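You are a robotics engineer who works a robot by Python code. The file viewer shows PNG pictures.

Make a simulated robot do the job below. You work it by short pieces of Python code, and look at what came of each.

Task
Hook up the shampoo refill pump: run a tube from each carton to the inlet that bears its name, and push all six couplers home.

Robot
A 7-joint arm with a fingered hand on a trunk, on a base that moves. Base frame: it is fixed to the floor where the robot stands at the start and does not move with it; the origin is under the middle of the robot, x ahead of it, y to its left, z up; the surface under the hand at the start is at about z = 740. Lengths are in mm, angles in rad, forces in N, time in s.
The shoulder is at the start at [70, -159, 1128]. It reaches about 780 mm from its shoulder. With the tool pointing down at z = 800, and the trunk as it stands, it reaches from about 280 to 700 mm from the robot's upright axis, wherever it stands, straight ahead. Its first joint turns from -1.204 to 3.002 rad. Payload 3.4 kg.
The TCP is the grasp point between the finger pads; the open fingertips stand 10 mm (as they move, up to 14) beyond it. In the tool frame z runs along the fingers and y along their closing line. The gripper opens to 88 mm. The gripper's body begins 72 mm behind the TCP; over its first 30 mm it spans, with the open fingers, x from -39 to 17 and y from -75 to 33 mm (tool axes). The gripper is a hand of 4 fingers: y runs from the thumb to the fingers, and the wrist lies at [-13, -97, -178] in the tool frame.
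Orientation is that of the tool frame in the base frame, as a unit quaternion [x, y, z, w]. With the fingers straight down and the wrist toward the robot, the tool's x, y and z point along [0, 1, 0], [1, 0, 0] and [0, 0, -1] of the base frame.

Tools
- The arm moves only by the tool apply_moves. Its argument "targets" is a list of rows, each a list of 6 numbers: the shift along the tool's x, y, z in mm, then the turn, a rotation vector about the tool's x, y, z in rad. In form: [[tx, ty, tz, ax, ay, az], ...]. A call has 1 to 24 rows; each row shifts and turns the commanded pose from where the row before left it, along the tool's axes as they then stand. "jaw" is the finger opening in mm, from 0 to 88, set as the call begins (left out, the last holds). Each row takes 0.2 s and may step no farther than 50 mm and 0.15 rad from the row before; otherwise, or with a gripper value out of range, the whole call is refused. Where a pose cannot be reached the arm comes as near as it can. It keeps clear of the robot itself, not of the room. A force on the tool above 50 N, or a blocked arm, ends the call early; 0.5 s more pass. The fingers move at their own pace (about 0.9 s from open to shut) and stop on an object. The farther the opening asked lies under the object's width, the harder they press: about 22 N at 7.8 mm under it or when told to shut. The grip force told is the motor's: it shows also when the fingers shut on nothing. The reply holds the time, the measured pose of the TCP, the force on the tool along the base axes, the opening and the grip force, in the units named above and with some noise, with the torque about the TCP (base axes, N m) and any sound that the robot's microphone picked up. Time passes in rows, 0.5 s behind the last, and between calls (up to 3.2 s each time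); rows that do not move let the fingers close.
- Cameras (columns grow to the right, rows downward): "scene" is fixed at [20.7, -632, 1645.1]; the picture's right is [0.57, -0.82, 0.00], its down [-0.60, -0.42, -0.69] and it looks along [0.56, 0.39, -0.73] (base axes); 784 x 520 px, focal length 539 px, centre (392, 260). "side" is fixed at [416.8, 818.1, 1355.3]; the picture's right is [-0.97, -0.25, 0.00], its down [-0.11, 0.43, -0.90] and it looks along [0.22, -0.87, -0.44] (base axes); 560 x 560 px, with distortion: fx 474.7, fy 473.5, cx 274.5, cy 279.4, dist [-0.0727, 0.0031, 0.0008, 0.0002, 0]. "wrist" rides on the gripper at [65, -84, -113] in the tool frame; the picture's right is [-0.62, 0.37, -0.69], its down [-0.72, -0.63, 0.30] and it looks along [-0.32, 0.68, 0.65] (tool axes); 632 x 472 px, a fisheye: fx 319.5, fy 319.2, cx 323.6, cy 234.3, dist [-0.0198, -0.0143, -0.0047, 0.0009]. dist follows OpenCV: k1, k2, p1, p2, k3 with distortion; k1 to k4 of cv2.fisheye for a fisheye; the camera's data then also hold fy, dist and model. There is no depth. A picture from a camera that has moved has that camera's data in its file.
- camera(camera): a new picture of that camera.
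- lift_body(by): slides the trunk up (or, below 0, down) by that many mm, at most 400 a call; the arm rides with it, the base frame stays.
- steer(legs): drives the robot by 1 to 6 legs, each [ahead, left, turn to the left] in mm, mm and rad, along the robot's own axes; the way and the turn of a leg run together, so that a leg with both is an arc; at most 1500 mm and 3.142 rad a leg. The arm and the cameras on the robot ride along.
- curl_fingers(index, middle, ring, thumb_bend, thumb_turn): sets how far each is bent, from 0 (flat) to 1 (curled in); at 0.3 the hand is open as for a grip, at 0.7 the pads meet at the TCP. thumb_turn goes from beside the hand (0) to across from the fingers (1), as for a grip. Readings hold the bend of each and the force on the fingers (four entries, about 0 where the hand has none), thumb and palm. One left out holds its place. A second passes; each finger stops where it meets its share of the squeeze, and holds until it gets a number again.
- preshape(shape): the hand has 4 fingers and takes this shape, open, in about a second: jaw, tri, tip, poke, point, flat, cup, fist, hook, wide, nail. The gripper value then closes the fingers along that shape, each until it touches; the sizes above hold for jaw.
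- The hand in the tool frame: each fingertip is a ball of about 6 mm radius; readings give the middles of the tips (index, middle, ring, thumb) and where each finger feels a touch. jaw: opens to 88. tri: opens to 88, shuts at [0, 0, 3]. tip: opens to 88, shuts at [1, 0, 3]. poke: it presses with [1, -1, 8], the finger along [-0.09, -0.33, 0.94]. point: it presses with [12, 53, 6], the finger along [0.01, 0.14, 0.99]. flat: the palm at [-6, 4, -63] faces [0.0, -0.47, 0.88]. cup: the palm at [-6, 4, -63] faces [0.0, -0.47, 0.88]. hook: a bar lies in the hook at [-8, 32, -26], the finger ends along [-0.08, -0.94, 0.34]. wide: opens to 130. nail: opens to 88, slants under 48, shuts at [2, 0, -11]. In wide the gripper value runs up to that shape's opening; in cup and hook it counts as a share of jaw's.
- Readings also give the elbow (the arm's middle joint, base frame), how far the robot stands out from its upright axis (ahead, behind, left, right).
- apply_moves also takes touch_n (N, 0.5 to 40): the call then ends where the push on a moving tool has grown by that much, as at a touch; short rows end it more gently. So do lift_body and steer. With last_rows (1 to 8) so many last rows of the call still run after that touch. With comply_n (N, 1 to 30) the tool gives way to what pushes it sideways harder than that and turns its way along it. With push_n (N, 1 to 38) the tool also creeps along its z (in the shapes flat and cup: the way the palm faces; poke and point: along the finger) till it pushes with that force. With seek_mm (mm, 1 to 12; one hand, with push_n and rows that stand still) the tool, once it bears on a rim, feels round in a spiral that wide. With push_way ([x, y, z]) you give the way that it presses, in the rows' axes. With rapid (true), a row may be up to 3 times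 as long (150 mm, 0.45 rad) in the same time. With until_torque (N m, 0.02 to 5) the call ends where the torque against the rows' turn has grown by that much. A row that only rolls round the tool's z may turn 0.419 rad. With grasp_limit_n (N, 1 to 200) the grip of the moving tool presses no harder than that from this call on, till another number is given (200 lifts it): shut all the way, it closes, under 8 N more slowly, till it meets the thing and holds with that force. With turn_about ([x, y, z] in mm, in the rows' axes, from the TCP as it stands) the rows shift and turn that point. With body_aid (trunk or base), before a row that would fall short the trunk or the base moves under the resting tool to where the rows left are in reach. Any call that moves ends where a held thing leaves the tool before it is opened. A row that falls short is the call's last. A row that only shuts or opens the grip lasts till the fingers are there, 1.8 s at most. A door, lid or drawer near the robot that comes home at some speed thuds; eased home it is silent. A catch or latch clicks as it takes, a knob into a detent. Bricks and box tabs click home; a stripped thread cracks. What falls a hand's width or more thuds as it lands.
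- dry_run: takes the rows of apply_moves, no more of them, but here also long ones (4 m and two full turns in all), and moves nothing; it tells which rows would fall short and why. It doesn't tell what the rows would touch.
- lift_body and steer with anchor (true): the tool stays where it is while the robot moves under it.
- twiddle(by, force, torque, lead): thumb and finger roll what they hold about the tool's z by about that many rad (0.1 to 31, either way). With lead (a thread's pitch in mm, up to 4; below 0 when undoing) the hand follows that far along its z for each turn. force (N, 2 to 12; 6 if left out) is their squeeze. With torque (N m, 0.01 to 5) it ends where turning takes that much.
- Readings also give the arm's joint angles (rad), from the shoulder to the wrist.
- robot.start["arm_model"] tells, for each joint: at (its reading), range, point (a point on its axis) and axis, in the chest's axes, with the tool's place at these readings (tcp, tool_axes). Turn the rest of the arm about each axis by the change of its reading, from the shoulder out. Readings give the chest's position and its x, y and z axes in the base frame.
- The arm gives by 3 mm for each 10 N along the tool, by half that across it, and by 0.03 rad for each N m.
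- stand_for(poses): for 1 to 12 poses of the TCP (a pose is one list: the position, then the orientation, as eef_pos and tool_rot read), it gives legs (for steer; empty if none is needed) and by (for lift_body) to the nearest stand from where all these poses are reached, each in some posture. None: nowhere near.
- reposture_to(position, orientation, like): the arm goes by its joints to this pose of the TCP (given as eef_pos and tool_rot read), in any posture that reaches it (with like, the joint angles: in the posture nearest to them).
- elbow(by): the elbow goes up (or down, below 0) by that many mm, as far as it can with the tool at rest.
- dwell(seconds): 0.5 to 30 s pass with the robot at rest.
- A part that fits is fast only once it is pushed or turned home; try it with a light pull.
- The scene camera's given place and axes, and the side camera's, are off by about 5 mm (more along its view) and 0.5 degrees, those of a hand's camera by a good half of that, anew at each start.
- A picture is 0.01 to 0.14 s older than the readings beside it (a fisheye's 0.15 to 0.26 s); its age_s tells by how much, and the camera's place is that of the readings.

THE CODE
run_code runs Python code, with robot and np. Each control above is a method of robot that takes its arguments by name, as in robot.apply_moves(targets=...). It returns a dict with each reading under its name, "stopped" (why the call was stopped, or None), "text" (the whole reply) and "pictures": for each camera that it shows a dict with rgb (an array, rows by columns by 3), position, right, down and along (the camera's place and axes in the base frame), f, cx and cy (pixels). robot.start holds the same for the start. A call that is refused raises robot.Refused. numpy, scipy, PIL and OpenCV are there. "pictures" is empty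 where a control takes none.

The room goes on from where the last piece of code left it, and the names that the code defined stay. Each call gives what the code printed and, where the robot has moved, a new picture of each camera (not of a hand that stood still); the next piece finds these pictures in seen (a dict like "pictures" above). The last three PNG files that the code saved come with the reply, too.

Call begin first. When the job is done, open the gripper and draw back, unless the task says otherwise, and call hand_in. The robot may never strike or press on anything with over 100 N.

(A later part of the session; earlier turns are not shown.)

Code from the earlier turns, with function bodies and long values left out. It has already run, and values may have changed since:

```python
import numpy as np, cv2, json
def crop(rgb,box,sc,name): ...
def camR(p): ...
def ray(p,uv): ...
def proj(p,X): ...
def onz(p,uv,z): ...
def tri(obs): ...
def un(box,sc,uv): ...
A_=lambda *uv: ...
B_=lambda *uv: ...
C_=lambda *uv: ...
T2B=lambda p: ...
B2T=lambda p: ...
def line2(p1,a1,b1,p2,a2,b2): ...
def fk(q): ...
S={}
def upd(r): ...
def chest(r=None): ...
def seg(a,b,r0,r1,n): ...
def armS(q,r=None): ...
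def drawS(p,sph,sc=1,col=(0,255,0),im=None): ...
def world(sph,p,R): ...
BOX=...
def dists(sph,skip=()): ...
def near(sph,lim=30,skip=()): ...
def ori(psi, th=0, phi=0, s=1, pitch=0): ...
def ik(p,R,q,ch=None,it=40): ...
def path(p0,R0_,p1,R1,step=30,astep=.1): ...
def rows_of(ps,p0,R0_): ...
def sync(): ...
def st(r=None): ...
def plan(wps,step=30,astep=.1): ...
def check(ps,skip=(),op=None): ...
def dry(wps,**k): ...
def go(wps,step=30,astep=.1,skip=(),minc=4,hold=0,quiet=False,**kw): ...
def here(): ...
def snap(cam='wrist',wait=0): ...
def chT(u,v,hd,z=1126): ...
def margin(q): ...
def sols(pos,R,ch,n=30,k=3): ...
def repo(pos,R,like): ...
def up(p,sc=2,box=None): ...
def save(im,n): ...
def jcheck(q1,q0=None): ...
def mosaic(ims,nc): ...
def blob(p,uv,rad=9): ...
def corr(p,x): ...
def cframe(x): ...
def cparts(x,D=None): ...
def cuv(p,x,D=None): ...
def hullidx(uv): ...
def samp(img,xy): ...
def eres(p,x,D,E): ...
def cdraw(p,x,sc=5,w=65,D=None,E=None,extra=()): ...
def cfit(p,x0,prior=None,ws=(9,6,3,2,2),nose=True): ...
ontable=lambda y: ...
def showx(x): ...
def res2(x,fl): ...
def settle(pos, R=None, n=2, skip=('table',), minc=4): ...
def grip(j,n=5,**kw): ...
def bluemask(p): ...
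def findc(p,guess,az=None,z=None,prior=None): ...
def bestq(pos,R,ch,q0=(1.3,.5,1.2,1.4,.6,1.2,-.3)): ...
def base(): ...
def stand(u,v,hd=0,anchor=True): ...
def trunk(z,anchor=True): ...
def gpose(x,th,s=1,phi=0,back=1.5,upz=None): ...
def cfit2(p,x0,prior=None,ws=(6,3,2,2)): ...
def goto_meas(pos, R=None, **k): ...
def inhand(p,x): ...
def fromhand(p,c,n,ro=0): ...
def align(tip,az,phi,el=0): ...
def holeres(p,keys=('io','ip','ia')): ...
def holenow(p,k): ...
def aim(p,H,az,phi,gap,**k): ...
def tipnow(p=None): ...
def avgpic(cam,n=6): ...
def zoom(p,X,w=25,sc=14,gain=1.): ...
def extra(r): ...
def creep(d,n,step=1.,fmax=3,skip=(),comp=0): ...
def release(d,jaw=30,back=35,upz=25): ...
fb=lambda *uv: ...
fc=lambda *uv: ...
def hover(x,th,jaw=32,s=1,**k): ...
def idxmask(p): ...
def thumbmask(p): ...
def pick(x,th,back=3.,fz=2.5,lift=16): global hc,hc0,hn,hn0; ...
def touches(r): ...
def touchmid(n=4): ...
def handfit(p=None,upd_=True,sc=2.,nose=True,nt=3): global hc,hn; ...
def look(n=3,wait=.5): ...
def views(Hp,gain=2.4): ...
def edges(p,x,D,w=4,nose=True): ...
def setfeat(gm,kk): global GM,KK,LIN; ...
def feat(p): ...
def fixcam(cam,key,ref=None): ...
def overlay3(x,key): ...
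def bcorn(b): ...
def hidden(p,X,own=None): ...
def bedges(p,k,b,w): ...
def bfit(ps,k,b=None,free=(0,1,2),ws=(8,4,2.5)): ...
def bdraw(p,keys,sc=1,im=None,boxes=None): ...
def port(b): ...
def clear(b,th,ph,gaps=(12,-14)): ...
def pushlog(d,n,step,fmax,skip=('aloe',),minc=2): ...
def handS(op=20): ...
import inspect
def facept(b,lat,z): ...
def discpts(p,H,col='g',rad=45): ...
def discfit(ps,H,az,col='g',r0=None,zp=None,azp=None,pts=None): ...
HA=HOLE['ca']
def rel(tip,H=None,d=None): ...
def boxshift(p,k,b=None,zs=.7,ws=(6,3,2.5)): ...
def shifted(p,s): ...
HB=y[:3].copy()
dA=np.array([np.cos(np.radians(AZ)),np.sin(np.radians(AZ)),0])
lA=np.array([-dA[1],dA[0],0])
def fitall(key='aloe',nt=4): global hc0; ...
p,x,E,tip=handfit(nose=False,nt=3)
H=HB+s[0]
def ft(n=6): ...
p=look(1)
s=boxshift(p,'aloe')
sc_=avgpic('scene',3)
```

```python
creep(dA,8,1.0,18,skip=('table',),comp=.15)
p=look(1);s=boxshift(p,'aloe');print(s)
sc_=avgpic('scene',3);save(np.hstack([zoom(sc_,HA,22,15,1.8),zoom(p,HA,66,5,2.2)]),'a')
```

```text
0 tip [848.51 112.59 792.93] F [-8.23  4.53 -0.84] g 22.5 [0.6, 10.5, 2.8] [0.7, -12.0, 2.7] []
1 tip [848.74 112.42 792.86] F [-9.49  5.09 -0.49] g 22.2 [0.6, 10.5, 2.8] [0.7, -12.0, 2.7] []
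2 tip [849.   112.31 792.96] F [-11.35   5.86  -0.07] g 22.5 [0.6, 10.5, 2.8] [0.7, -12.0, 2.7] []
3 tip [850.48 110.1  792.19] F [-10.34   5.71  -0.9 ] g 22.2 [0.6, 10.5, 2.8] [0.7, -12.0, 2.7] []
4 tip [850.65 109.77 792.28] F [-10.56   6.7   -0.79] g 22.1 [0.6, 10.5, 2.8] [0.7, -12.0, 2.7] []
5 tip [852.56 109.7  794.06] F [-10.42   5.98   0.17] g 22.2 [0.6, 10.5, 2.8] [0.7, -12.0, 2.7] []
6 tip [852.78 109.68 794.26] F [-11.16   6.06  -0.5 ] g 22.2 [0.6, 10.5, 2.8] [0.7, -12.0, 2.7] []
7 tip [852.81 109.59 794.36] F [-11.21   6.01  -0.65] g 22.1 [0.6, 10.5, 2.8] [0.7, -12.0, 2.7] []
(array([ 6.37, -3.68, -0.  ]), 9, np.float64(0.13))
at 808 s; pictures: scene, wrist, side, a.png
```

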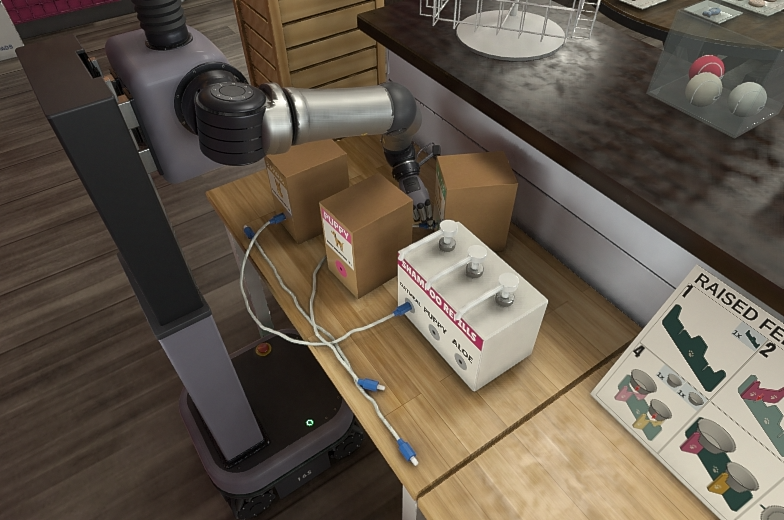

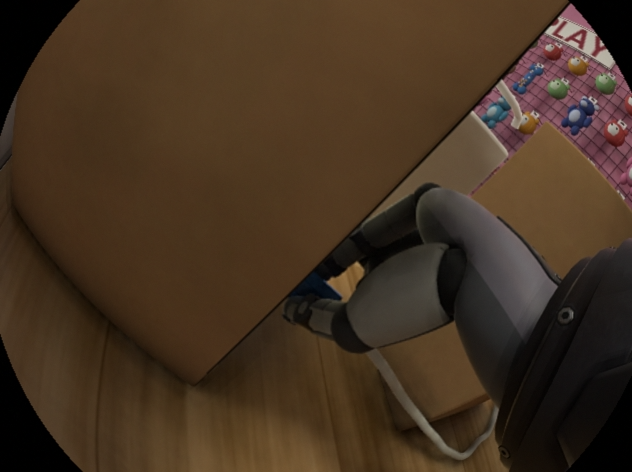

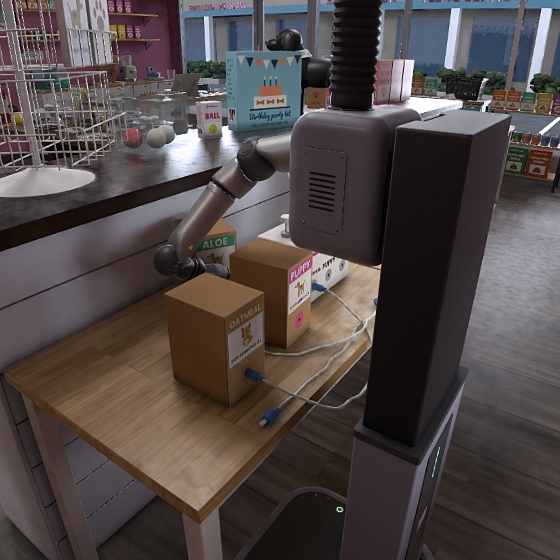

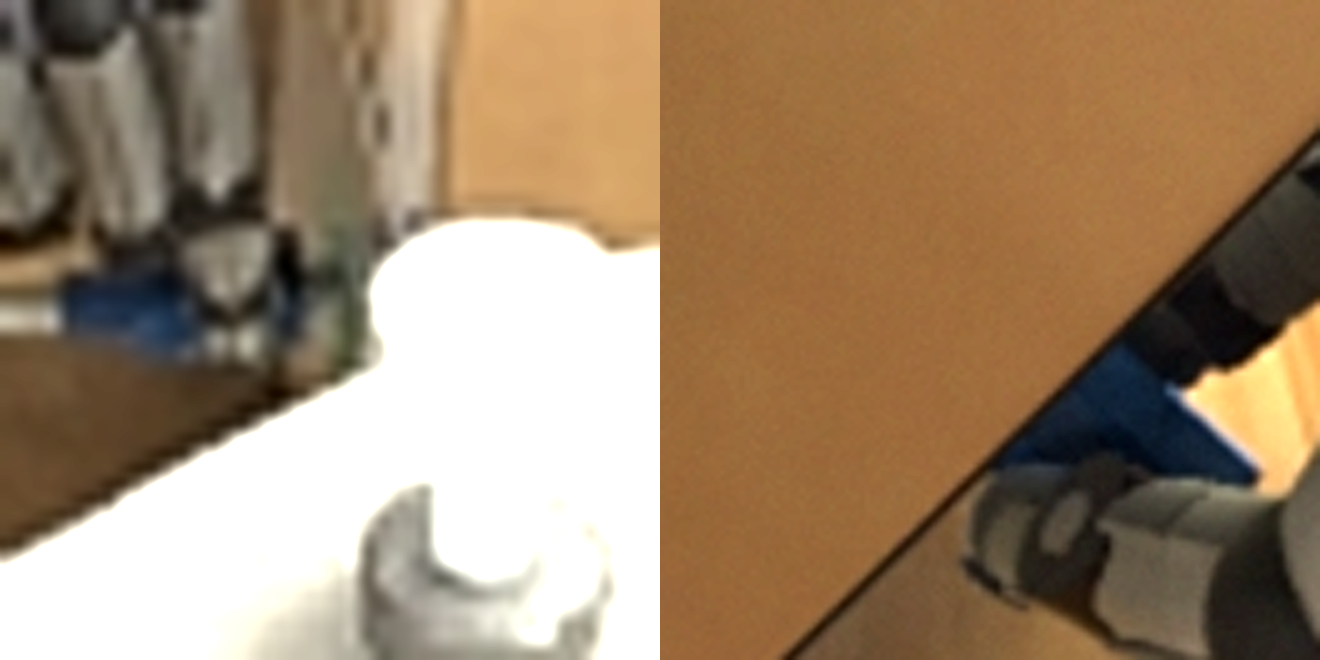

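```python
b=BOX['aloe'];BOX['aloe']=[b[0]+4.6*dA[0],b[1]+4.6*dA[1]]+list(b[2:]);HA=HB+dA*4.6;HB=HA.copy()
c0=here().copy()
for i in range(7):
    go([(here()-dA*1.0,None)],hold=3,quiet=True,skip=('table',),minc=-3)
    F=B2T(S['r']['mean force']);print(i,'cmd',round((here()-c0)@dA,1),'meas',round((B2T(S['p'])-c0)@dA,1),'F',np.round([F@dA,F@lA,F[2]],1),S['r']['grasp_force'],S['r']['fingertips'][0],S['r']['fingertips'][3])
p=look(2);bb=bfit([p],'aloe');print(boxshift(p,'aloe'))
sc_=avgpic('scene',3);save(np.hstack([zoom(sc_,HA,22,15,1.8),zoom(p,HA,66,5,2.2)]),'a');save(bdraw(p,['aloe'],boxes={'aloe':bb}),'b')
```

```text
0 cmd -1.0 meas -6.7 F [-11.7  -0.    0.8] 21.9 [0.6, 10.5, 2.8] [0.7, -12.0, 2.7]
1 cmd -2.0 meas -6.9 F [-10.4  -0.5   0.7] 22.1 [0.6, 10.5, 2.8] [0.7, -12.0, 2.7]
2 cmd -3.0 meas -7.0 F [-9.4 -0.6 -0.4] 22.3 [0.6, 10.5, 2.8] [0.7, -12.0, 2.7]
3 cmd -4.0 meas -7.2 F [-8.2  0.7 -0.8] 22.4 [0.6, 10.5, 2.8] [0.7, -12.0, 2.7]
4 cmd -5.0 meas -7.8 F [-5.5 -0.2  0.9] 22.6 [0.6, 10.5, 2.8] [2.7, -11.7, 2.3]
5 cmd -6.0 meas -8.0 F [-4.5 -1.1  0. ] 22.3 [0.6, 10.5, 2.8] [2.7, -11.7, 2.3]
6 cmd -7.0 meas -8.4 F [-3.  -0.8 -0.7] 21.7 [0.6, 10.5, 2.8] [2.7, -11.7, 2.3]
aloe [910.34  76.54 -27.82  74.12  56.75 740.   939.99] 23 0.0
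(array([0.57, 0.15, 0.  ]), 23, np.float64(0.5))
at 815 s; pictures: scene, wrist, side, a.png, b.png
```

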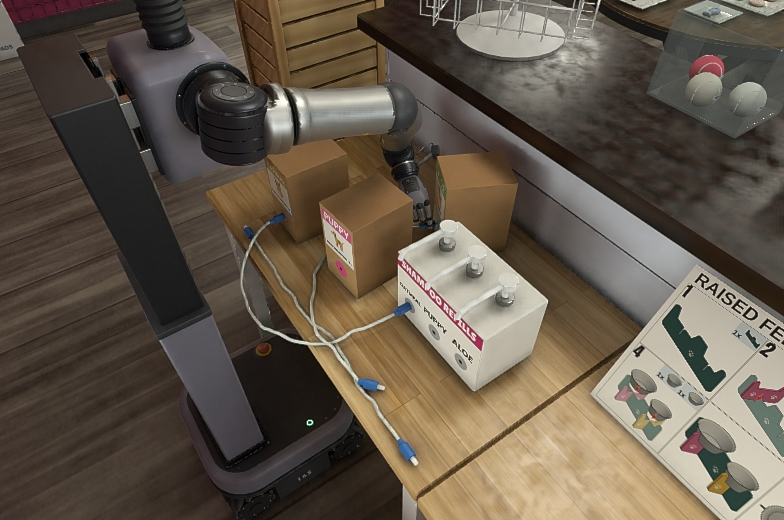

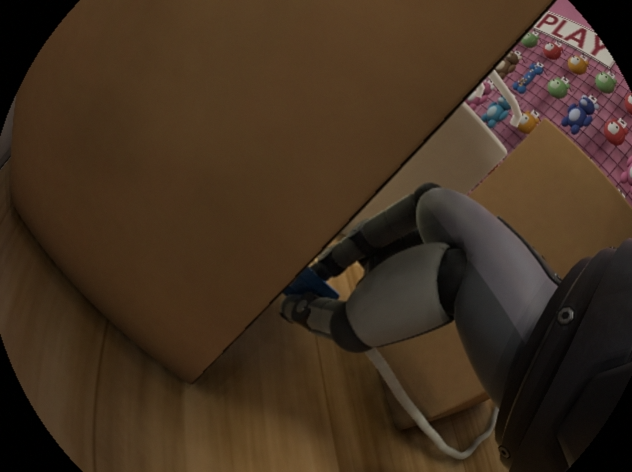

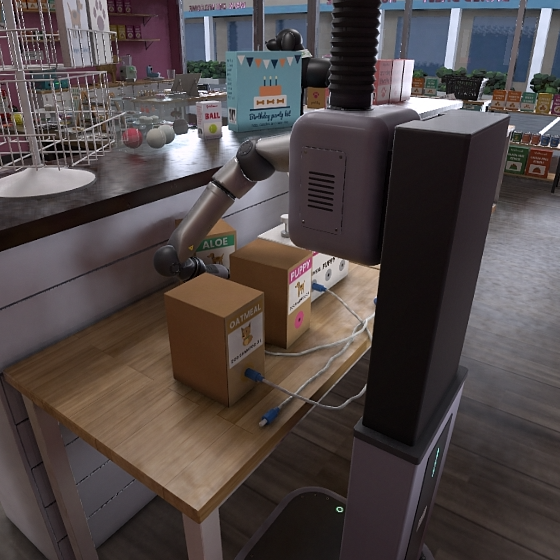

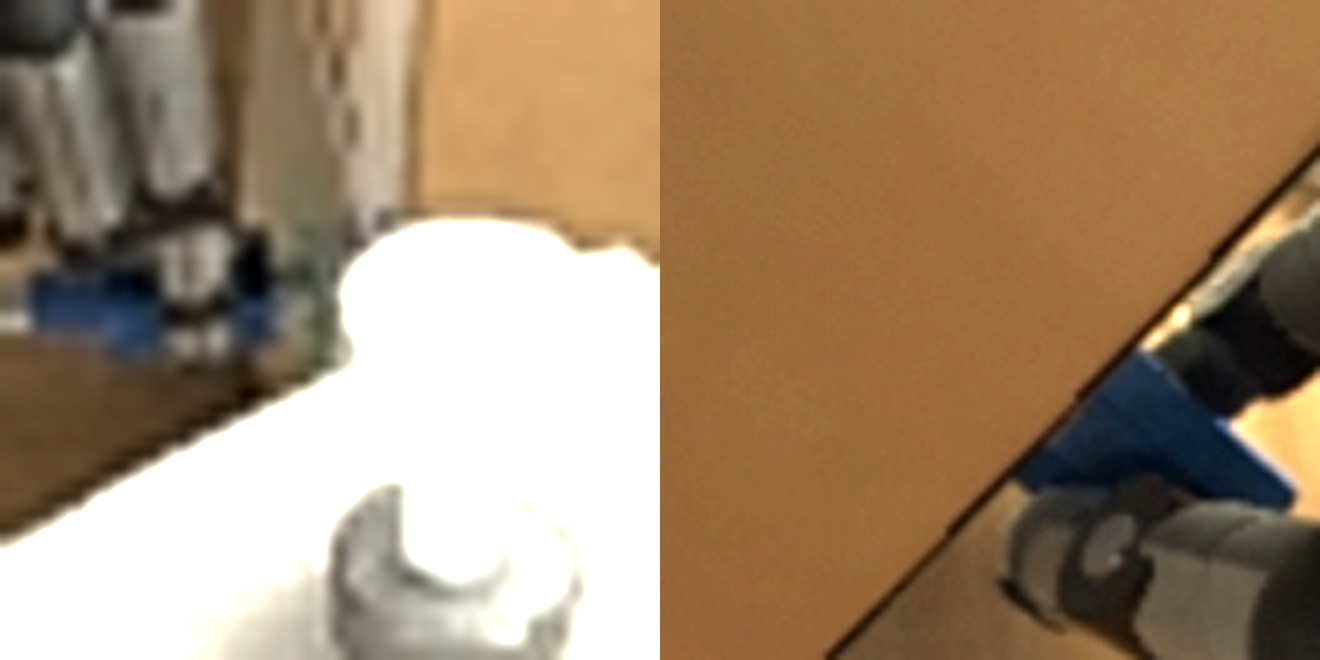

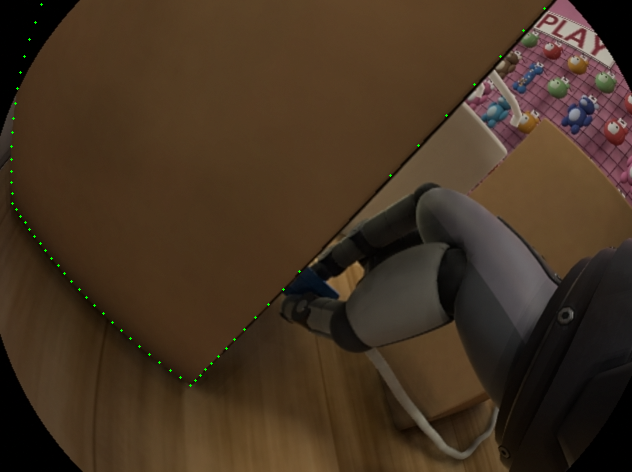

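```python
BOX['aloe']=bb
def simpush(rows,Fp=14.,tb=.15,tf=.05,ma=4.,mc=3.,Fs=12.5,F0=3.,left=7.):
    dt=2e-4;k=2000.;kf=5000.;b=k*tb
    aims=[];c=F0/k+F0/kf
    for r in rows: aims+=[c+r/2000,c+r/1000];c+=r/1000
    x=F0/kf;v=0;xf=F0/k+F0/kf;rel_=0;xc=0;vc=0;Fm=0
    for i in range(int(1.4/dt)):
        a=aims[min(int(i*dt/.1),len(aims)-1)];xf+=(a-xf)*dt/tf
        F=kf*(x-xc-rel_)
        if abs(F)>Fp and rel_<left/1000: rel_+=(abs(F)-Fp)/kf*np.sign(F);F=Fp*np.sign(F)
        Fm=max(Fm,F);v+=(k*(xf-x)-b*v-F)/ma*dt;x+=v*dt
        if abs(vc)>1e-5 or abs(F)>Fs:
            sg=np.sign(vc) if abs(vc)>1e-5 else np.sign(F);vn=vc+(F-Fs*sg)/mc*dt;vc=0 if vn*sg<0 else vn
        xc+=vc*dt
    return round(rel_*1000,1),round(xc*1000,1),round(Fm),round(F)
for rows in ([16],[20],[26,-14],[30,-18],[34,-24],[40,-32],[46,-42]):
    print(rows)
    for Fp in (13.5,15,17): print('   Fp',Fp,[simpush(rows,Fp,tb,tf) for tb,tf in ((.15,.05),(.1,.1),(.07,.07),(.2,.01))])
```

```text
[16]
   Fp 13.5 [(np.float64(1.5), np.float64(7.9), 14, 12), (np.float64(1.2), np.float64(8.2), 14, 12), (np.float64(2.4), np.float64(7.3), 14, 12), (np.float64(1.6), np.float64(7.8), 14, 12)]
   Fp 15 [(np.float64(0.2), np.float64(9.2), 15, 12), (np.float64(0.1), np.float64(9.3), 15, 12), (np.float64(0.2), np.float64(9.5), 15, 12), (np.float64(0.4), np.float64(9.0), 15, 12)]
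   Fp 17 [(0, np.float64(9.4), 16, 12), (0, np.float64(9.4), 15, 12), (0, np.float64(9.7), 16, 12), (0, np.float64(9.3), 16, 12)]
[20]
   Fp 13.5 [(np.float64(2.7), np.float64(10.6), 14, 12), (np.float64(2.6), np.float64(10.7), 14, 12), (np.float64(4.1), np.float64(9.7), 14, 12), (np.float64(2.2), np.float64(11.1), 14, 12)]
   Fp 15 [(np.float64(0.4), np.float64(12.9), 15, 12), (np.float64(0.3), np.float64(13.1), 15, 12), (np.float64(0.3), np.float64(13.6), 15, 12), (np.float64(0.4), np.float64(13.0), 15, 12)]
   Fp 17 [(0, np.float64(13.3), 16, 12), (0, np.float64(13.4), 16, 12), (0, np.float64(13.9), 16, 12), (0, np.float64(13.3), 16, 12)]
[26, -14]
   Fp 13.5 [(np.float64(4.5), np.float64(7.2), 14, 3), (np.float64(4.4), np.float64(7.5), 14, 3), (np.float64(7.0), np.float64(8.0), 14, -1), (np.float64(4.1), np.float64(6.4), 14, 5)]
   Fp 15 [(np.float64(0.8), np.float64(10.7), 15, 4), (np.float64(0.8), np.float64(11.2), 15, 3), (np.float64(1.2), np.float64(14.2), 15, -2), (np.float64(0.5), np.float64(10.1), 15, 5)]
   Fp 17 [(0, np.float64(11.6), 16, 4), (0, np.float64(12.0), 16, 3), (0, np.float64(15.6), 16, -2), (0, np.float64(10.6), 16, 5)]
[30, -18]
   Fp 13.5 [(np.float64(6.1), np.float64(7.9), 14, 0), (np.float64(5.9), np.float64(8.4), 14, 0), (np.float64(7.0), np.float64(11.3), 20, -6), (np.float64(5.7), np.float64(7.0), 14, 2)]
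   Fp 15 [(np.float64(1.3), np.float64(12.6), 15, 0), (np.float64(1.2), np.float64(13.2), 15, 0), (np.float64(2.7), np.float64(15.9), 15, -6), (np.float64(1.1), np.float64(11.9), 15, 2)]
   Fp 17 [(0, np.float64(13.9), 16, 0), (0, np.float64(14.5), 17, -1), (0, np.float64(18.8), 17, -7), (0, np.float64(12.9), 17, 2)]
[34, -24]
   Fp 13.5 [(np.float64(7.0), np.float64(9.3), 16, -6), (np.float64(7.0), np.float64(9.5), 16, -6), (np.float64(7.0), np.float64(13.8), 23, -12), (np.float64(7.0), np.float64(7.9), 15, -4)]
   Fp 15 [(np.float64(2.1), np.float64(14.1), 15, -6), (np.float64(1.9), np.float64(14.6), 15, -6), (np.float64(4.5), np.float64(16.3), 15, -12), (np.float64(1.9), np.float64(13.3), 15, -4)]
   Fp 17 [(0, np.float64(16.0), 17, -6), (0, np.float64(16.6), 17, -6), (np.float64(0.2), np.float64(20.6), 17, -12), (np.float64(0.1), np.float64(15.0), 17, -4)]
[40, -32]
   Fp 13.5 [(np.float64(7.0), np.float64(11.8), 21, -12), (np.float64(7.0), np.float64(11.8), 21, -12), (np.float64(7.0), np.float64(11.6), 26, -12), (np.float64(7.0), np.float64(11.8), 20, -12)]
   Fp 15 [(np.float64(3.8), np.float64(15.0), 15, -12), (np.float64(3.4), np.float64(15.4), 15, -12), (np.float64(7.0), np.float64(11.6), 17, -12), (np.float64(3.5), np.float64(15.2), 15, -12)]
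   Fp 17 [(np.float64(0.3), np.float64(18.6), 17, -12), (0, np.float64(18.9), 17, -12), (np.float64(0.8), np.float64(17.8), 17, -12), (np.float64(0.5), np.float64(18.1), 17, -12)]
[46, -42]
   Fp 13.5 [(np.float64(7.0), np.float64(7.8), 24, -12), (np.float64(7.0), np.float64(7.8), 24, -12), (np.float64(7.0), np.float64(7.4), 28, -12), (np.float64(7.0), np.float64(7.9), 24, -12)]
   Fp 15 [(np.float64(5.5), np.float64(9.3), 15, -12), (np.float64(5.3), np.float64(9.5), 15, -12), (np.float64(7.0), np.float64(7.4), 24, -12), (np.float64(5.2), np.float64(9.6), 15, -12)]
   Fp 17 [(np.float64(0.6), np.float64(14.2), 17, -12), (np.float64(0.2), np.float64(14.6), 17, -12), (np.float64(1.0), np.float64(13.3), 17, -12), (np.float64(1.2), np.float64(13.7), 17, -12)]
at 815 s; pictures: none, as the robot has not moved
```

```python
def gapnow(n=2,key='aloe',show=False):
    global HB,HA
    p=look(n);import io,contextlib
    with contextlib.redirect_stdout(io.StringIO()):
        bb=bfit([p],key,ws=(10,6,3,2.5))
    BOX[key]=bb;a=np.radians(bb[2]);d=np.array([np.cos(a),np.sin(a),0])
    m=bluemask(p);yy,xx=np.nonzero(m[240:320,270:360]);
    F=B2T(S['r']['mean force'])
    print('carton',np.round(bb[:3],1),'moved',round(np.hypot(bb[0]-875.9,bb[1]-88.2),1),'tcp->face',round((port(bb)-B2T(p['tp']))@d,2),'blue xmax',(np.sort(xx)[-12:].mean()+270).round(1) if len(xx)>12 else None,'F',np.round([F@dA,F@lA,F[2]],1),'g',S['r']['grasp_force'])
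    return p
gapnow()
for i in range(3): go([(here()+dA*1.0,None)],hold=1,quiet=True,skip=('table',),minc=-3)
gapnow()
for i in range(6):
    go([(here()-[0,0,1.0],None)],hold=3,quiet=True,skip=('table',),minc=-3)
    F=B2T(S['r']['mean force']);print(i,B2T(S['p']),'F',np.round([F@dA,F@lA,F[2]],1),S['r']['grasp_force'],S['r']['fingertips'][0],S['r']['fingertips'][3])
    if F[2]>5: break
p=gapnow();ft(3)
sc_=avgpic('scene',3);save(np.hstack([zoom(sc_,HA,22,15,1.8),zoom(p,HA,66,5,2.2)]),'a')
```

```text
carton [910.5  76.4 -27.8] moved 36.6 tcp->face 22.22 blue xmax 334.7 F [-2.7 -0.7 -0.1] g 22.2
carton [910.2  75.9 -27.7] moved 36.4 tcp->face 21.17 blue xmax 336.5 F [-6.8  0.8  2. ] g 22.7
0 [826.32 120.91 791.1 ] F [-6.8  0.6  2. ] 22.1 [1.1, 9.2, 3.0] [1.1, -13.2, 2.8]
1 [826.34 121.13 790.8 ] F [-6.4 -0.2  2.6] 21.5 [1.1, 9.6, 3.1] [0.7, -11.9, 2.8]
2 [826.53 121.21 789.9 ] F [-6.1 -1.   4.7] 21.6 [1.1, 9.6, 3.1] [1.1, -12.0, 1.6]
3 [826.53 121.21 789.8 ] F [-6.1 -1.1  5.5] 21.7 [1.1, 9.6, 3.1] [1.1, -12.0, 1.6]
carton [909.   75.9 -27.8] moved 35.3 tcp->face 20.95 blue xmax 330.1 F [-6.2 -1.4  5.2] g 21.8
F along,left,up [-6.03 -1.55  5.5 ] T (N mm) [18.3  10.47 16.67] +- [15. 11.  7.] g 22.4 [23.2, 0.0, 0.0, 0.0, 20.3, 0.0]
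at 825 s; pictures: scene, wrist, side, a.png
```

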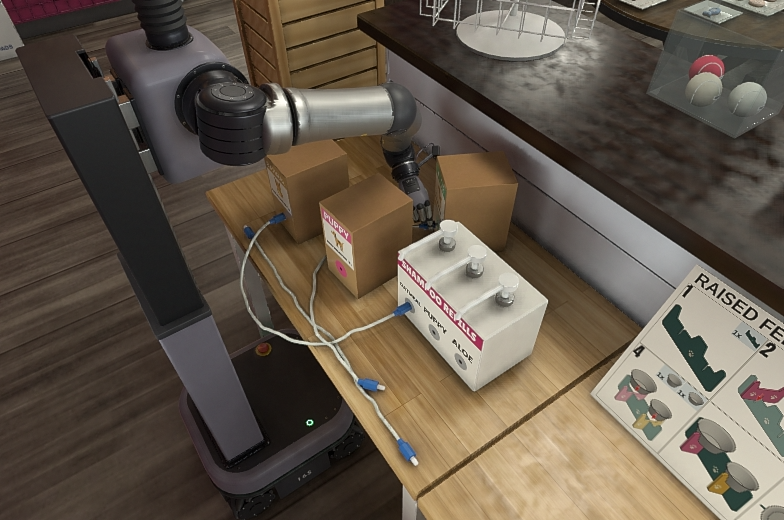

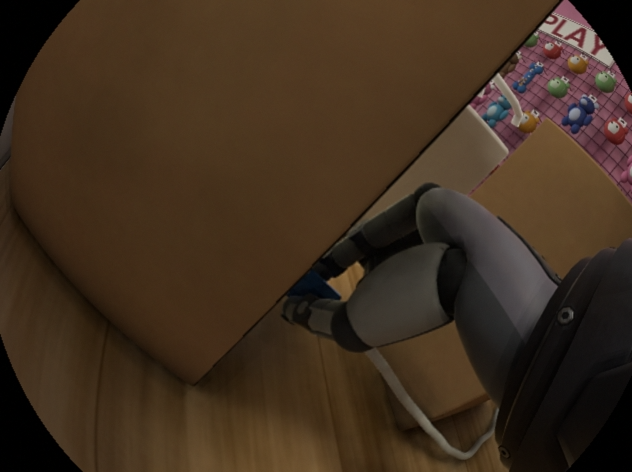

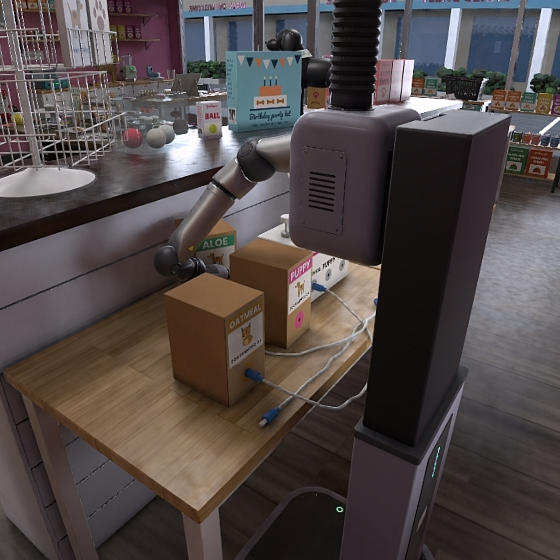

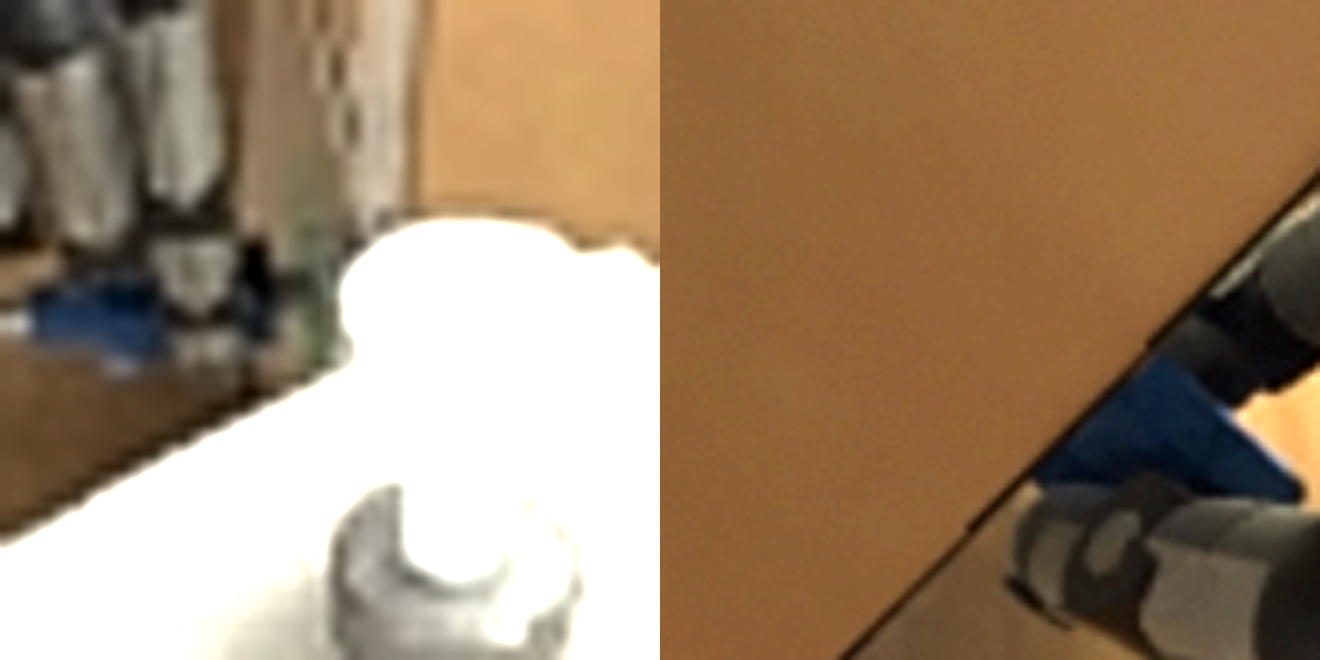

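```python
def press(n,fz=8.,step=1.,fmax=19,d=None,key='aloe',every=2):
    d=dA if d is None else d;l=np.array([-d[1],d[0],0])
    for i in range(n):
        F=B2T(S['r']['mean force'])
        go([(here()+d*step+l*np.clip((F@l)*.15,-.4,.4)+[0,0,np.clip((F[2]-fz)*.25,-.7,.7)],None)],hold=3,quiet=True,skip=('table',),minc=-3)
        r=S['r'];F=B2T(r['mean force']);ex=extra(r);print(i,B2T(S['p']),'F',np.round([F@d,F@l,F[2]],1),r['grasp_force'],ex)
        if i%every==every-1 or ex: gapnow(1,key)
        if ex or -F@d>fmax: break
press(9)
```

```text
0 [826.75 120.33 789.2 ] F [-7.1 -1.2  6.9] 21.2 []
1 [827.2  120.28 789.1 ] F [-9.2 -2.7  7.8] 22.6 []
carton [908.3  75.5 -27.9] moved 34.8 tcp->face 20.31 blue xmax 323.3 F [-9.4 -2.3  7.7] g 21.8
2 [827.36 120.13 789.  ] F [-11.2  -2.2   7.8] 22.2 []
3 [826.8  120.77 789.2 ] F [-11.5  -1.4   7.5] 22.1 []
carton [908.3  75.4 -27.9] moved 34.9 tcp->face 19.99 blue xmax 322.3 F [-11.7  -1.2   7.8] g 22.4
4 [826.94 120.4  789.1 ] F [-13.   -0.2   7.8] 22.1 []
5 [826.1  119.23 789.3 ] F [-14.5   0.4   7.5] 22.3 []
carton [910.3  76.  -27.9] moved 36.5 tcp->face 19.67 blue xmax 322.6 F [-14.3   1.    7.6] g 22.0
6 [829.46 119.11 788.1 ] F [-14.2   1.1   6.9] 21.9 []
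7 [829.93 119.29 787.9 ] F [-14.6   0.5   7.3] 21.7 []
carton [910.9  75.1 -27.8] moved 37.4 tcp->face 18.23 blue xmax 322.5 F [-14.7  -0.5   7.1] g 22.2
8 [830.  119.1 788. ] F [-15.9   0.3   7.7] 22.0 []
at 835 s; pictures: scene, wrist, side
```

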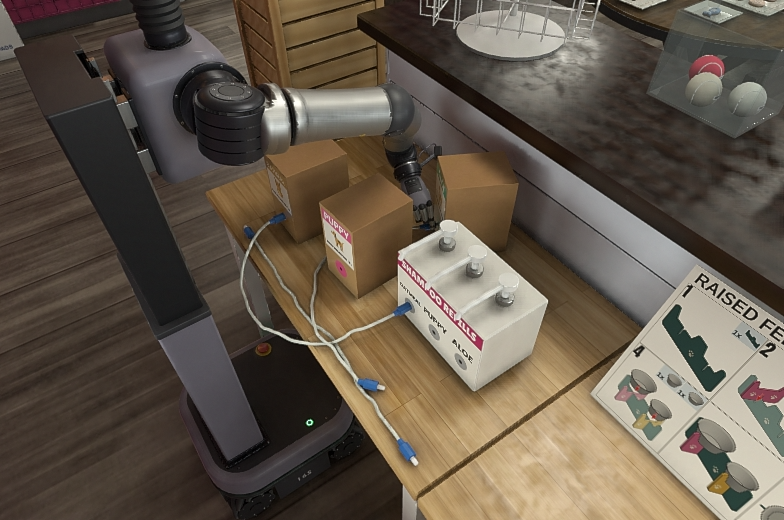

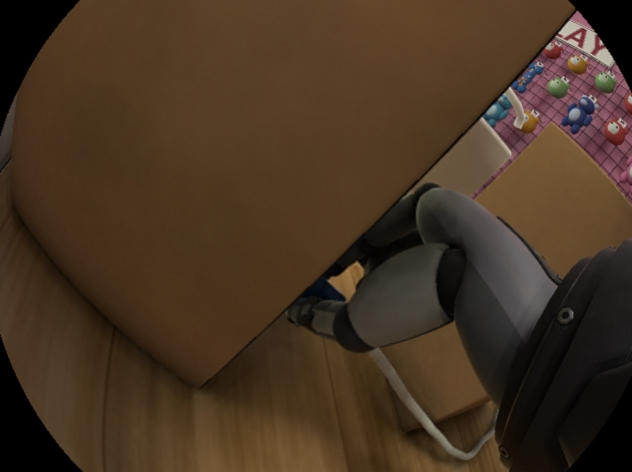

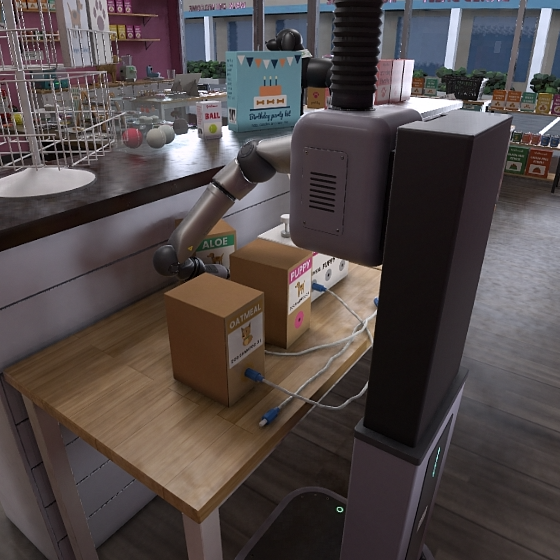

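```python
press(8,fz=10.5,fmax=20)
```

```text
0 [831.54 118.72 788.6 ] F [-15.5  -0.2   9.3] 21.8 []
1 [831.77 118.38 788.7 ] F [-16.1   0.6   8.2] 21.4 []
carton [910.3  75.9 -27.9] moved 36.5 tcp->face 16.63 blue xmax None F [-16.   -0.    7.5] g 22.0
2 [831.98 117.82 787.9 ] F [-16.   -0.7   9. ] 22.3 []
STOP None
T [831.37 118.02 788.3 ] err [-9.07  4.77  6.27] aerr [ 0.2   0.22 -0.41] F [-15.45   7.25   9.89] op 8.0 g 22.1 q [1.38 0.08 0.77 1.1  1.52 1.66 0.08] ['touch: [[0.2, 10.6, 3.8], -, -, [-4.0, -6.7, 1.6]]']
3 [831.37 118.02 788.3 ] F [-17.1  -0.7   9.9] 22.1 []
carton [909.7  75.  -27.6] moved 36.3 tcp->face 15.27 blue xmax None F [-16.9  -1.    9.7] g 21.9
4 [835.14 116.56 788.9 ] F [-16.1  -0.3   9.6] 22.2 []
5 [835.36 116.54 788.8 ] F [-16.1  -0.6  10. ] 22.2 []
carton [913.   74.4 -27.7] moved 39.6 tcp->face 14.86 blue xmax None F [-16.5  -1.3  10.4] g 21.7
6 [834.45 115.55 787.7 ] F [-17.6  -0.8  10.2] 21.8 []
7 [834.65 115.31 787.6 ] F [-18.    0.   10.6] 21.7 []
carton [913.3  73.2 -27.6] moved 40.3 tcp->face 14.1 blue xmax None F [-16.    0.4   9.9] g 21.6
at 844 s; pictures: scene, wrist, side
```

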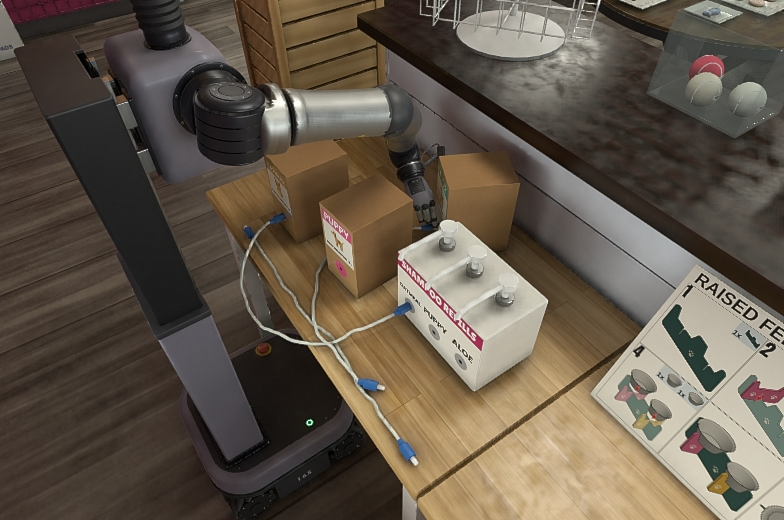

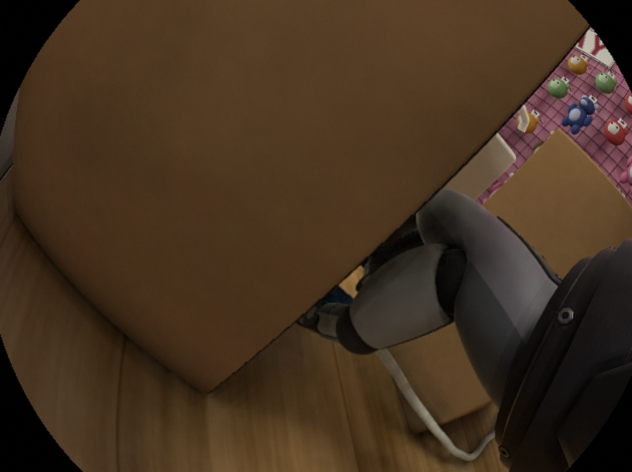

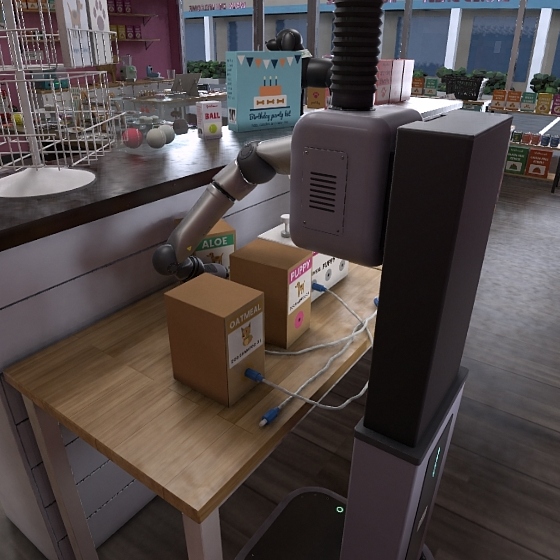

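```python
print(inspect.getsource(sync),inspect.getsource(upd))
print(S['r']['text'])
sc_=avgpic('scene',5);p=look(1);save(np.hstack([zoom(sc_,HA,22,15,1.8),zoom(p,HA-dA*30,66,5,2.8)]),'a')
print(B2T(S['cp']),B2T(S['p']))
```

```text
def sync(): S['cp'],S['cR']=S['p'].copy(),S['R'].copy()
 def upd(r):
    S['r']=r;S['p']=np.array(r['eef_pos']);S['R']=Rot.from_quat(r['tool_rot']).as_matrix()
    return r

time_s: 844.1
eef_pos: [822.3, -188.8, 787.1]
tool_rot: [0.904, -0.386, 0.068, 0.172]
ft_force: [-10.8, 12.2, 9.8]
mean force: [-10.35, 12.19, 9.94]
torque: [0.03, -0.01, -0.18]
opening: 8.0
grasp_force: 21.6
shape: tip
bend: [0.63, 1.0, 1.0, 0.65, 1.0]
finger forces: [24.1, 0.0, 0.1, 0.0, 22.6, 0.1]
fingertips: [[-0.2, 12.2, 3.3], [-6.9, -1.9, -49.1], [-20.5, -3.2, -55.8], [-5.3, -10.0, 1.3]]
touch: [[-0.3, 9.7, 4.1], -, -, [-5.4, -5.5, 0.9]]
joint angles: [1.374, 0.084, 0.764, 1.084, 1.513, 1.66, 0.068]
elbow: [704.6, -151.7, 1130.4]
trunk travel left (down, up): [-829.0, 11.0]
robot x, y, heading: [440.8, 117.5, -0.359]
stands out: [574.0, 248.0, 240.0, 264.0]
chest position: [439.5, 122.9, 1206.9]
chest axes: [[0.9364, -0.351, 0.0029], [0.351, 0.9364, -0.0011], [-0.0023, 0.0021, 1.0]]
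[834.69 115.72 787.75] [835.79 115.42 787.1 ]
at 845 s; pictures: scene, wrist, side, a.png
```

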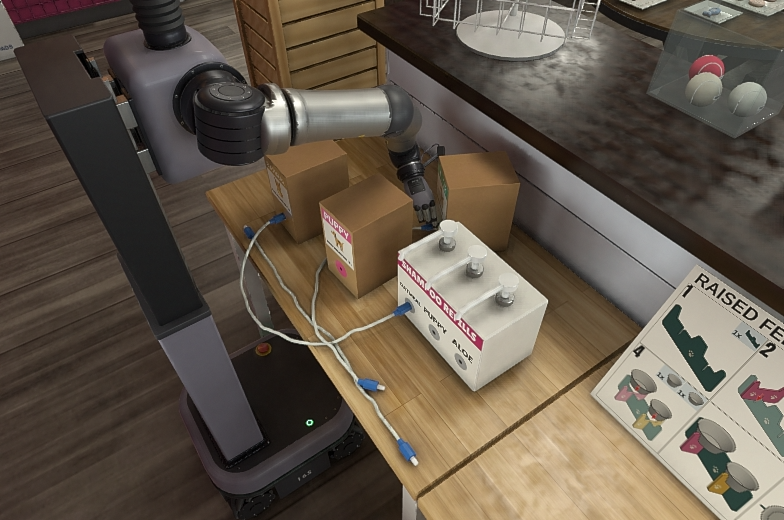

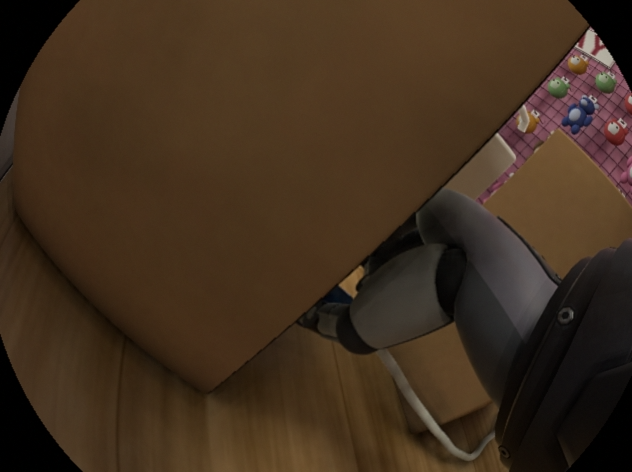

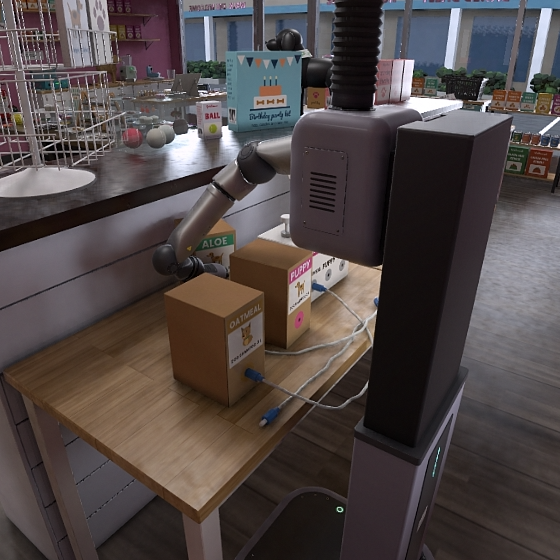

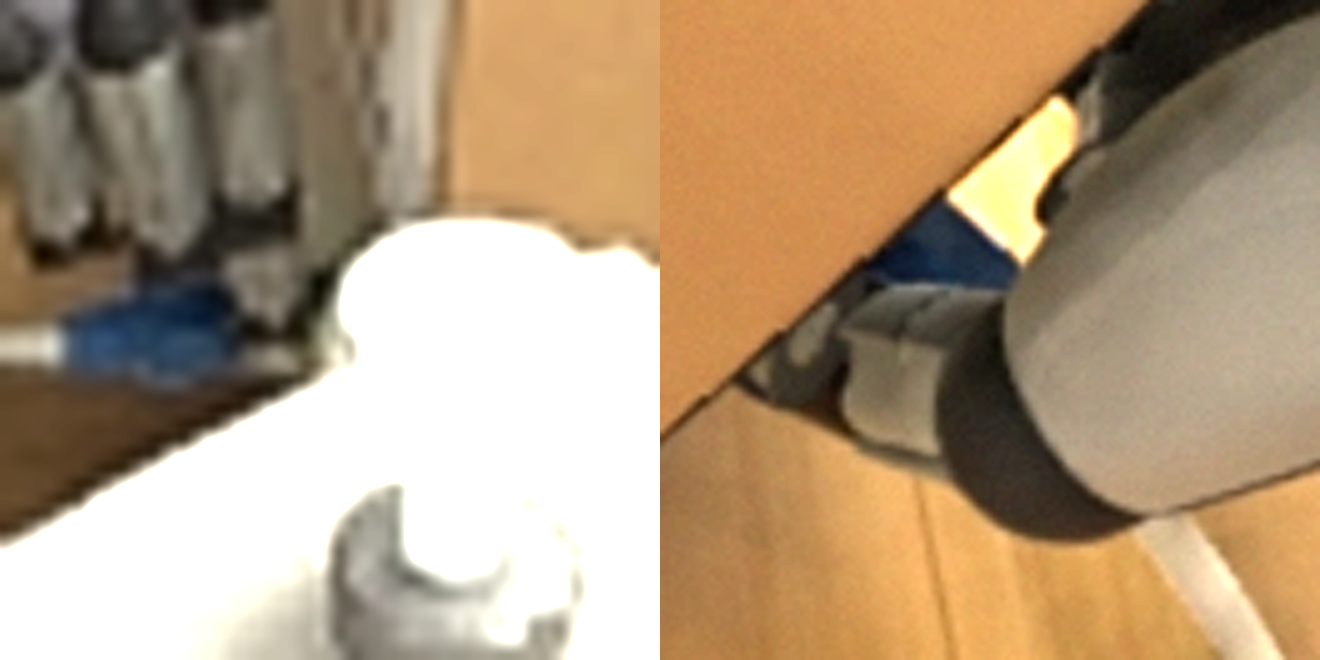

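```python
def unload(n=8,d=None,keep=0.,gain=.3):
    d=dA if d is None else d;l=np.array([-d[1],d[0],0])
    for i in range(n):
        F=B2T(S['r']['mean force'])+d*keep
        if np.linalg.norm(F)<.9: break
        go([(here()+np.clip(F*gain,-2,2),None)],hold=3,quiet=True,skip=('table','aloe','puppy'),minc=-3)
        r=S['r'];F=B2T(r['mean force']);print(i,B2T(S['p']),'F',np.round([F@d,F@l,F[2]],1),r['grasp_force'],r['fingertips'][0],r['fingertips'][3],extra(r))
unload(10,keep=1.);sync()
p=gapnow();sc_=avgpic('scene',5);save(np.hstack([zoom(sc_,HA,22,15,1.8),zoom(p,HA-dA*30,66,5,2.8)]),'a')
```

```text
0 [835.36 115.68 787.5 ] F [-12.3  -1.3   6.9] 22.0 [-0.2, 12.2, 3.3] [-5.3, -10.0, 1.3] []
1 [835.06 116.21 787.4 ] F [-9.8 -1.3  4.2] 21.5 [-0.2, 12.2, 3.3] [-4.0, -9.9, 1.2] []
2 [834.64 116.48 787.9 ] F [-6.5 -1.2  2. ] 21.9 [-0.2, 12.2, 3.3] [-4.0, -9.9, 1.2] []
3 [834.14 114.68 788.5 ] F [-4.8  0.3  1.6] 21.9 [-0.2, 12.2, 3.3] [-4.0, -9.9, 1.2] []
4 [833.94 114.93 788.9 ] F [-3.1 -0.7  0.3] 22.2 [-0.2, 12.2, 3.3] [-4.0, -9.9, 1.2] []
5 [833.75 114.86 788.8 ] F [-2.9 -0.2  1.1] 21.8 [0.6, 12.0, 3.7] [-4.0, -9.9, 1.2] []
6 [833.9  115.02 789.7 ] F [-1.2  0.3  0. ] 22.0 [0.6, 12.0, 3.7] [-4.2, -10.1, 2.4] []
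carton [913.   73.3 -27.5] moved 39.9 tcp->face 16.37 blue xmax 341.8 F [-0.2 -0.4  0.4] g 21.9
at 852 s; pictures: scene, wrist, side, a.png
```

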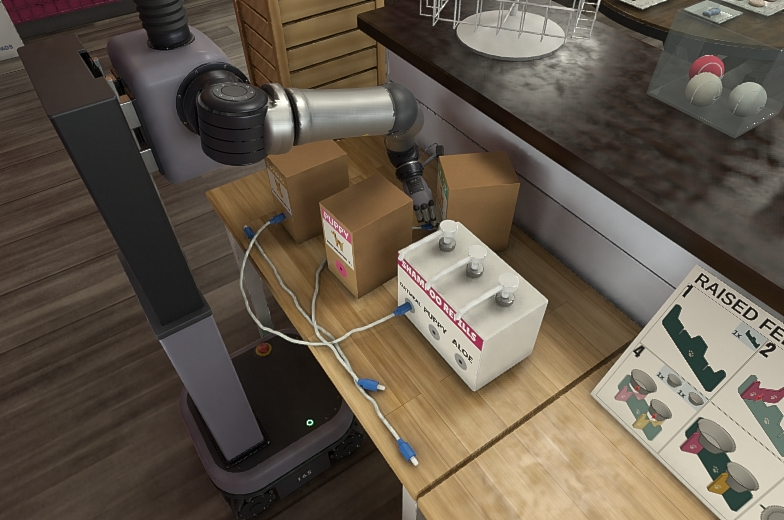

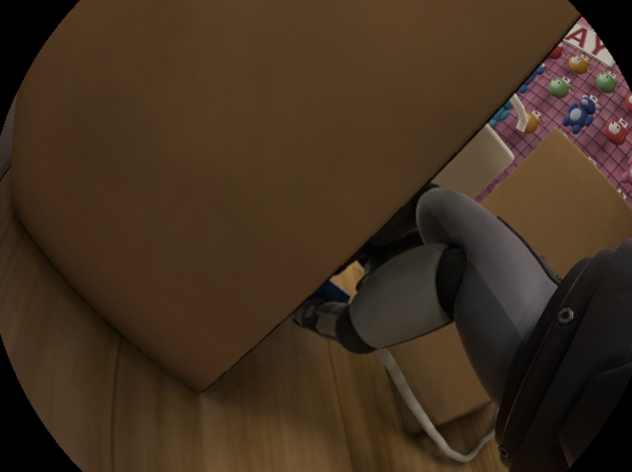

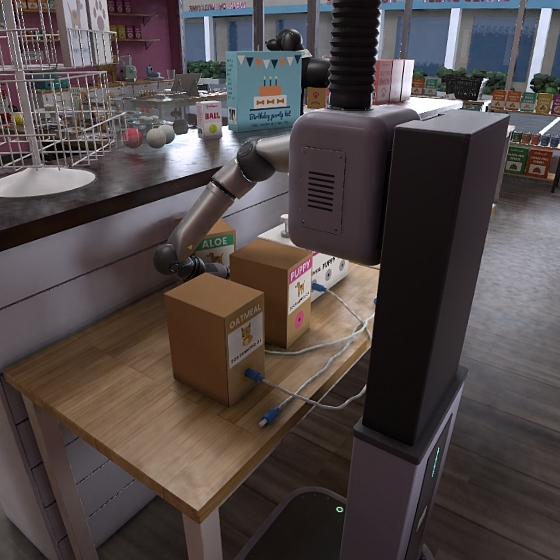

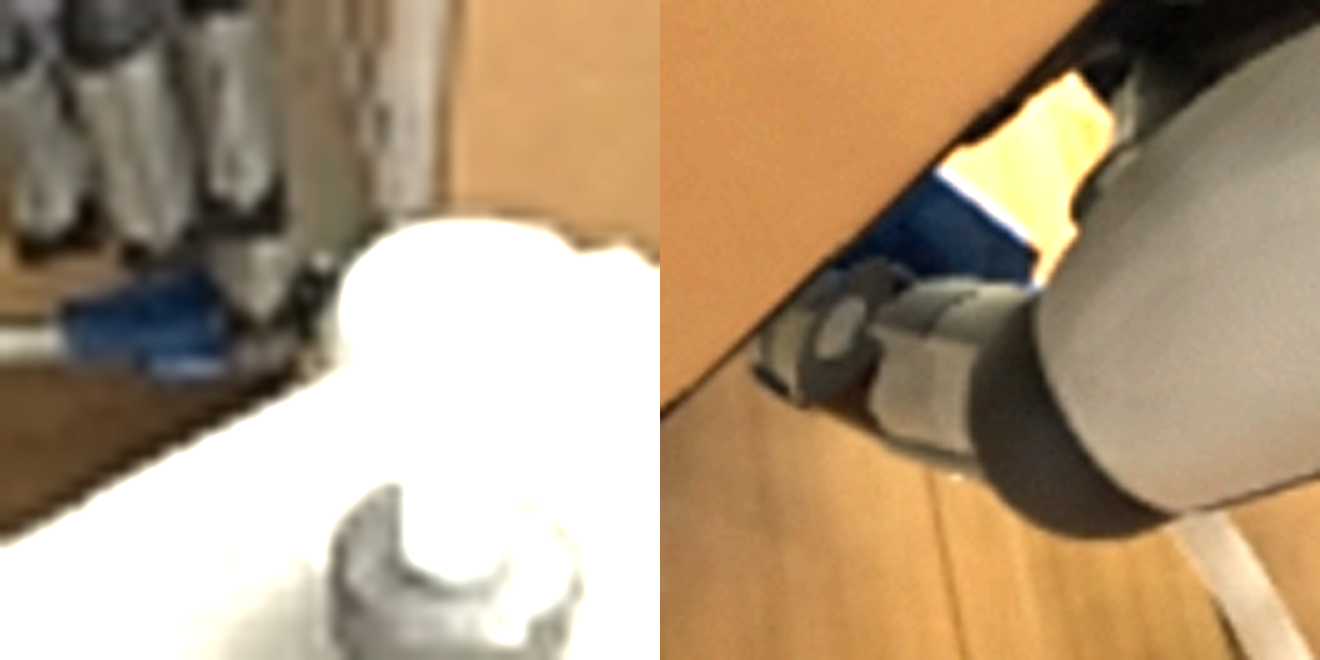

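```python
HB=port(BOX['aloe']);HB[2]=788.6;HA=HB.copy()
grip(30,5)
up_=-B2T(S['cR'][:,2])
go([(here()+up_*24-dA*3,None)],step=6,skip=('table',),minc=2)
go([((818,170,818),ori(-28,24,-12))],step=10,skip=('table',),minc=4)
p=look();w1=p
sc_=avgpic('scene',5);save(np.hstack([zoom(sc_,HA,22,15,1.8),zoom(p,HA-dA*12,55,6,2.4)]),'a')
```

```text
T [834.13 115.   789.5 ] err [ 0.22 -0.02 -0.2 ] aerr [0.13 0.12 0.03] F [-0.4   0.02  0.32] op 30.2 g 0.1 q [1.39 0.09 0.76 1.14 1.51 1.66 0.1 ] 
  tips [[0.1, 21.4, 2.8], [-7.5, -3.4, -39.8], [-21.6, -6.0, -45.8], [-0.3, -22.2, 2.3]] [0.0, 0.1, 0.1, 0.1, 0.0, 0.0]
T [829.94 125.18 810.6 ] err [ 1.73  0.49 -1.42] aerr [ 0.11 -0.    0.01] F [-0.04  0.09 -0.3 ] op 30.2 g 0.1 q [1.45 0.11 0.78 1.23 1.53 1.7  0.14] 
T [816.16 169.9  815.8 ] err [-1.84 -0.1  -2.2 ] aerr [-0.14  0.12 -0.14] F [-0.28  0.75 -0.8 ] op 30.2 g 0.1 q [1.45 0.01 0.8  1.29 1.51 1.73 0.37]
at 858 s; pictures: scene, wrist, side, a.png
```

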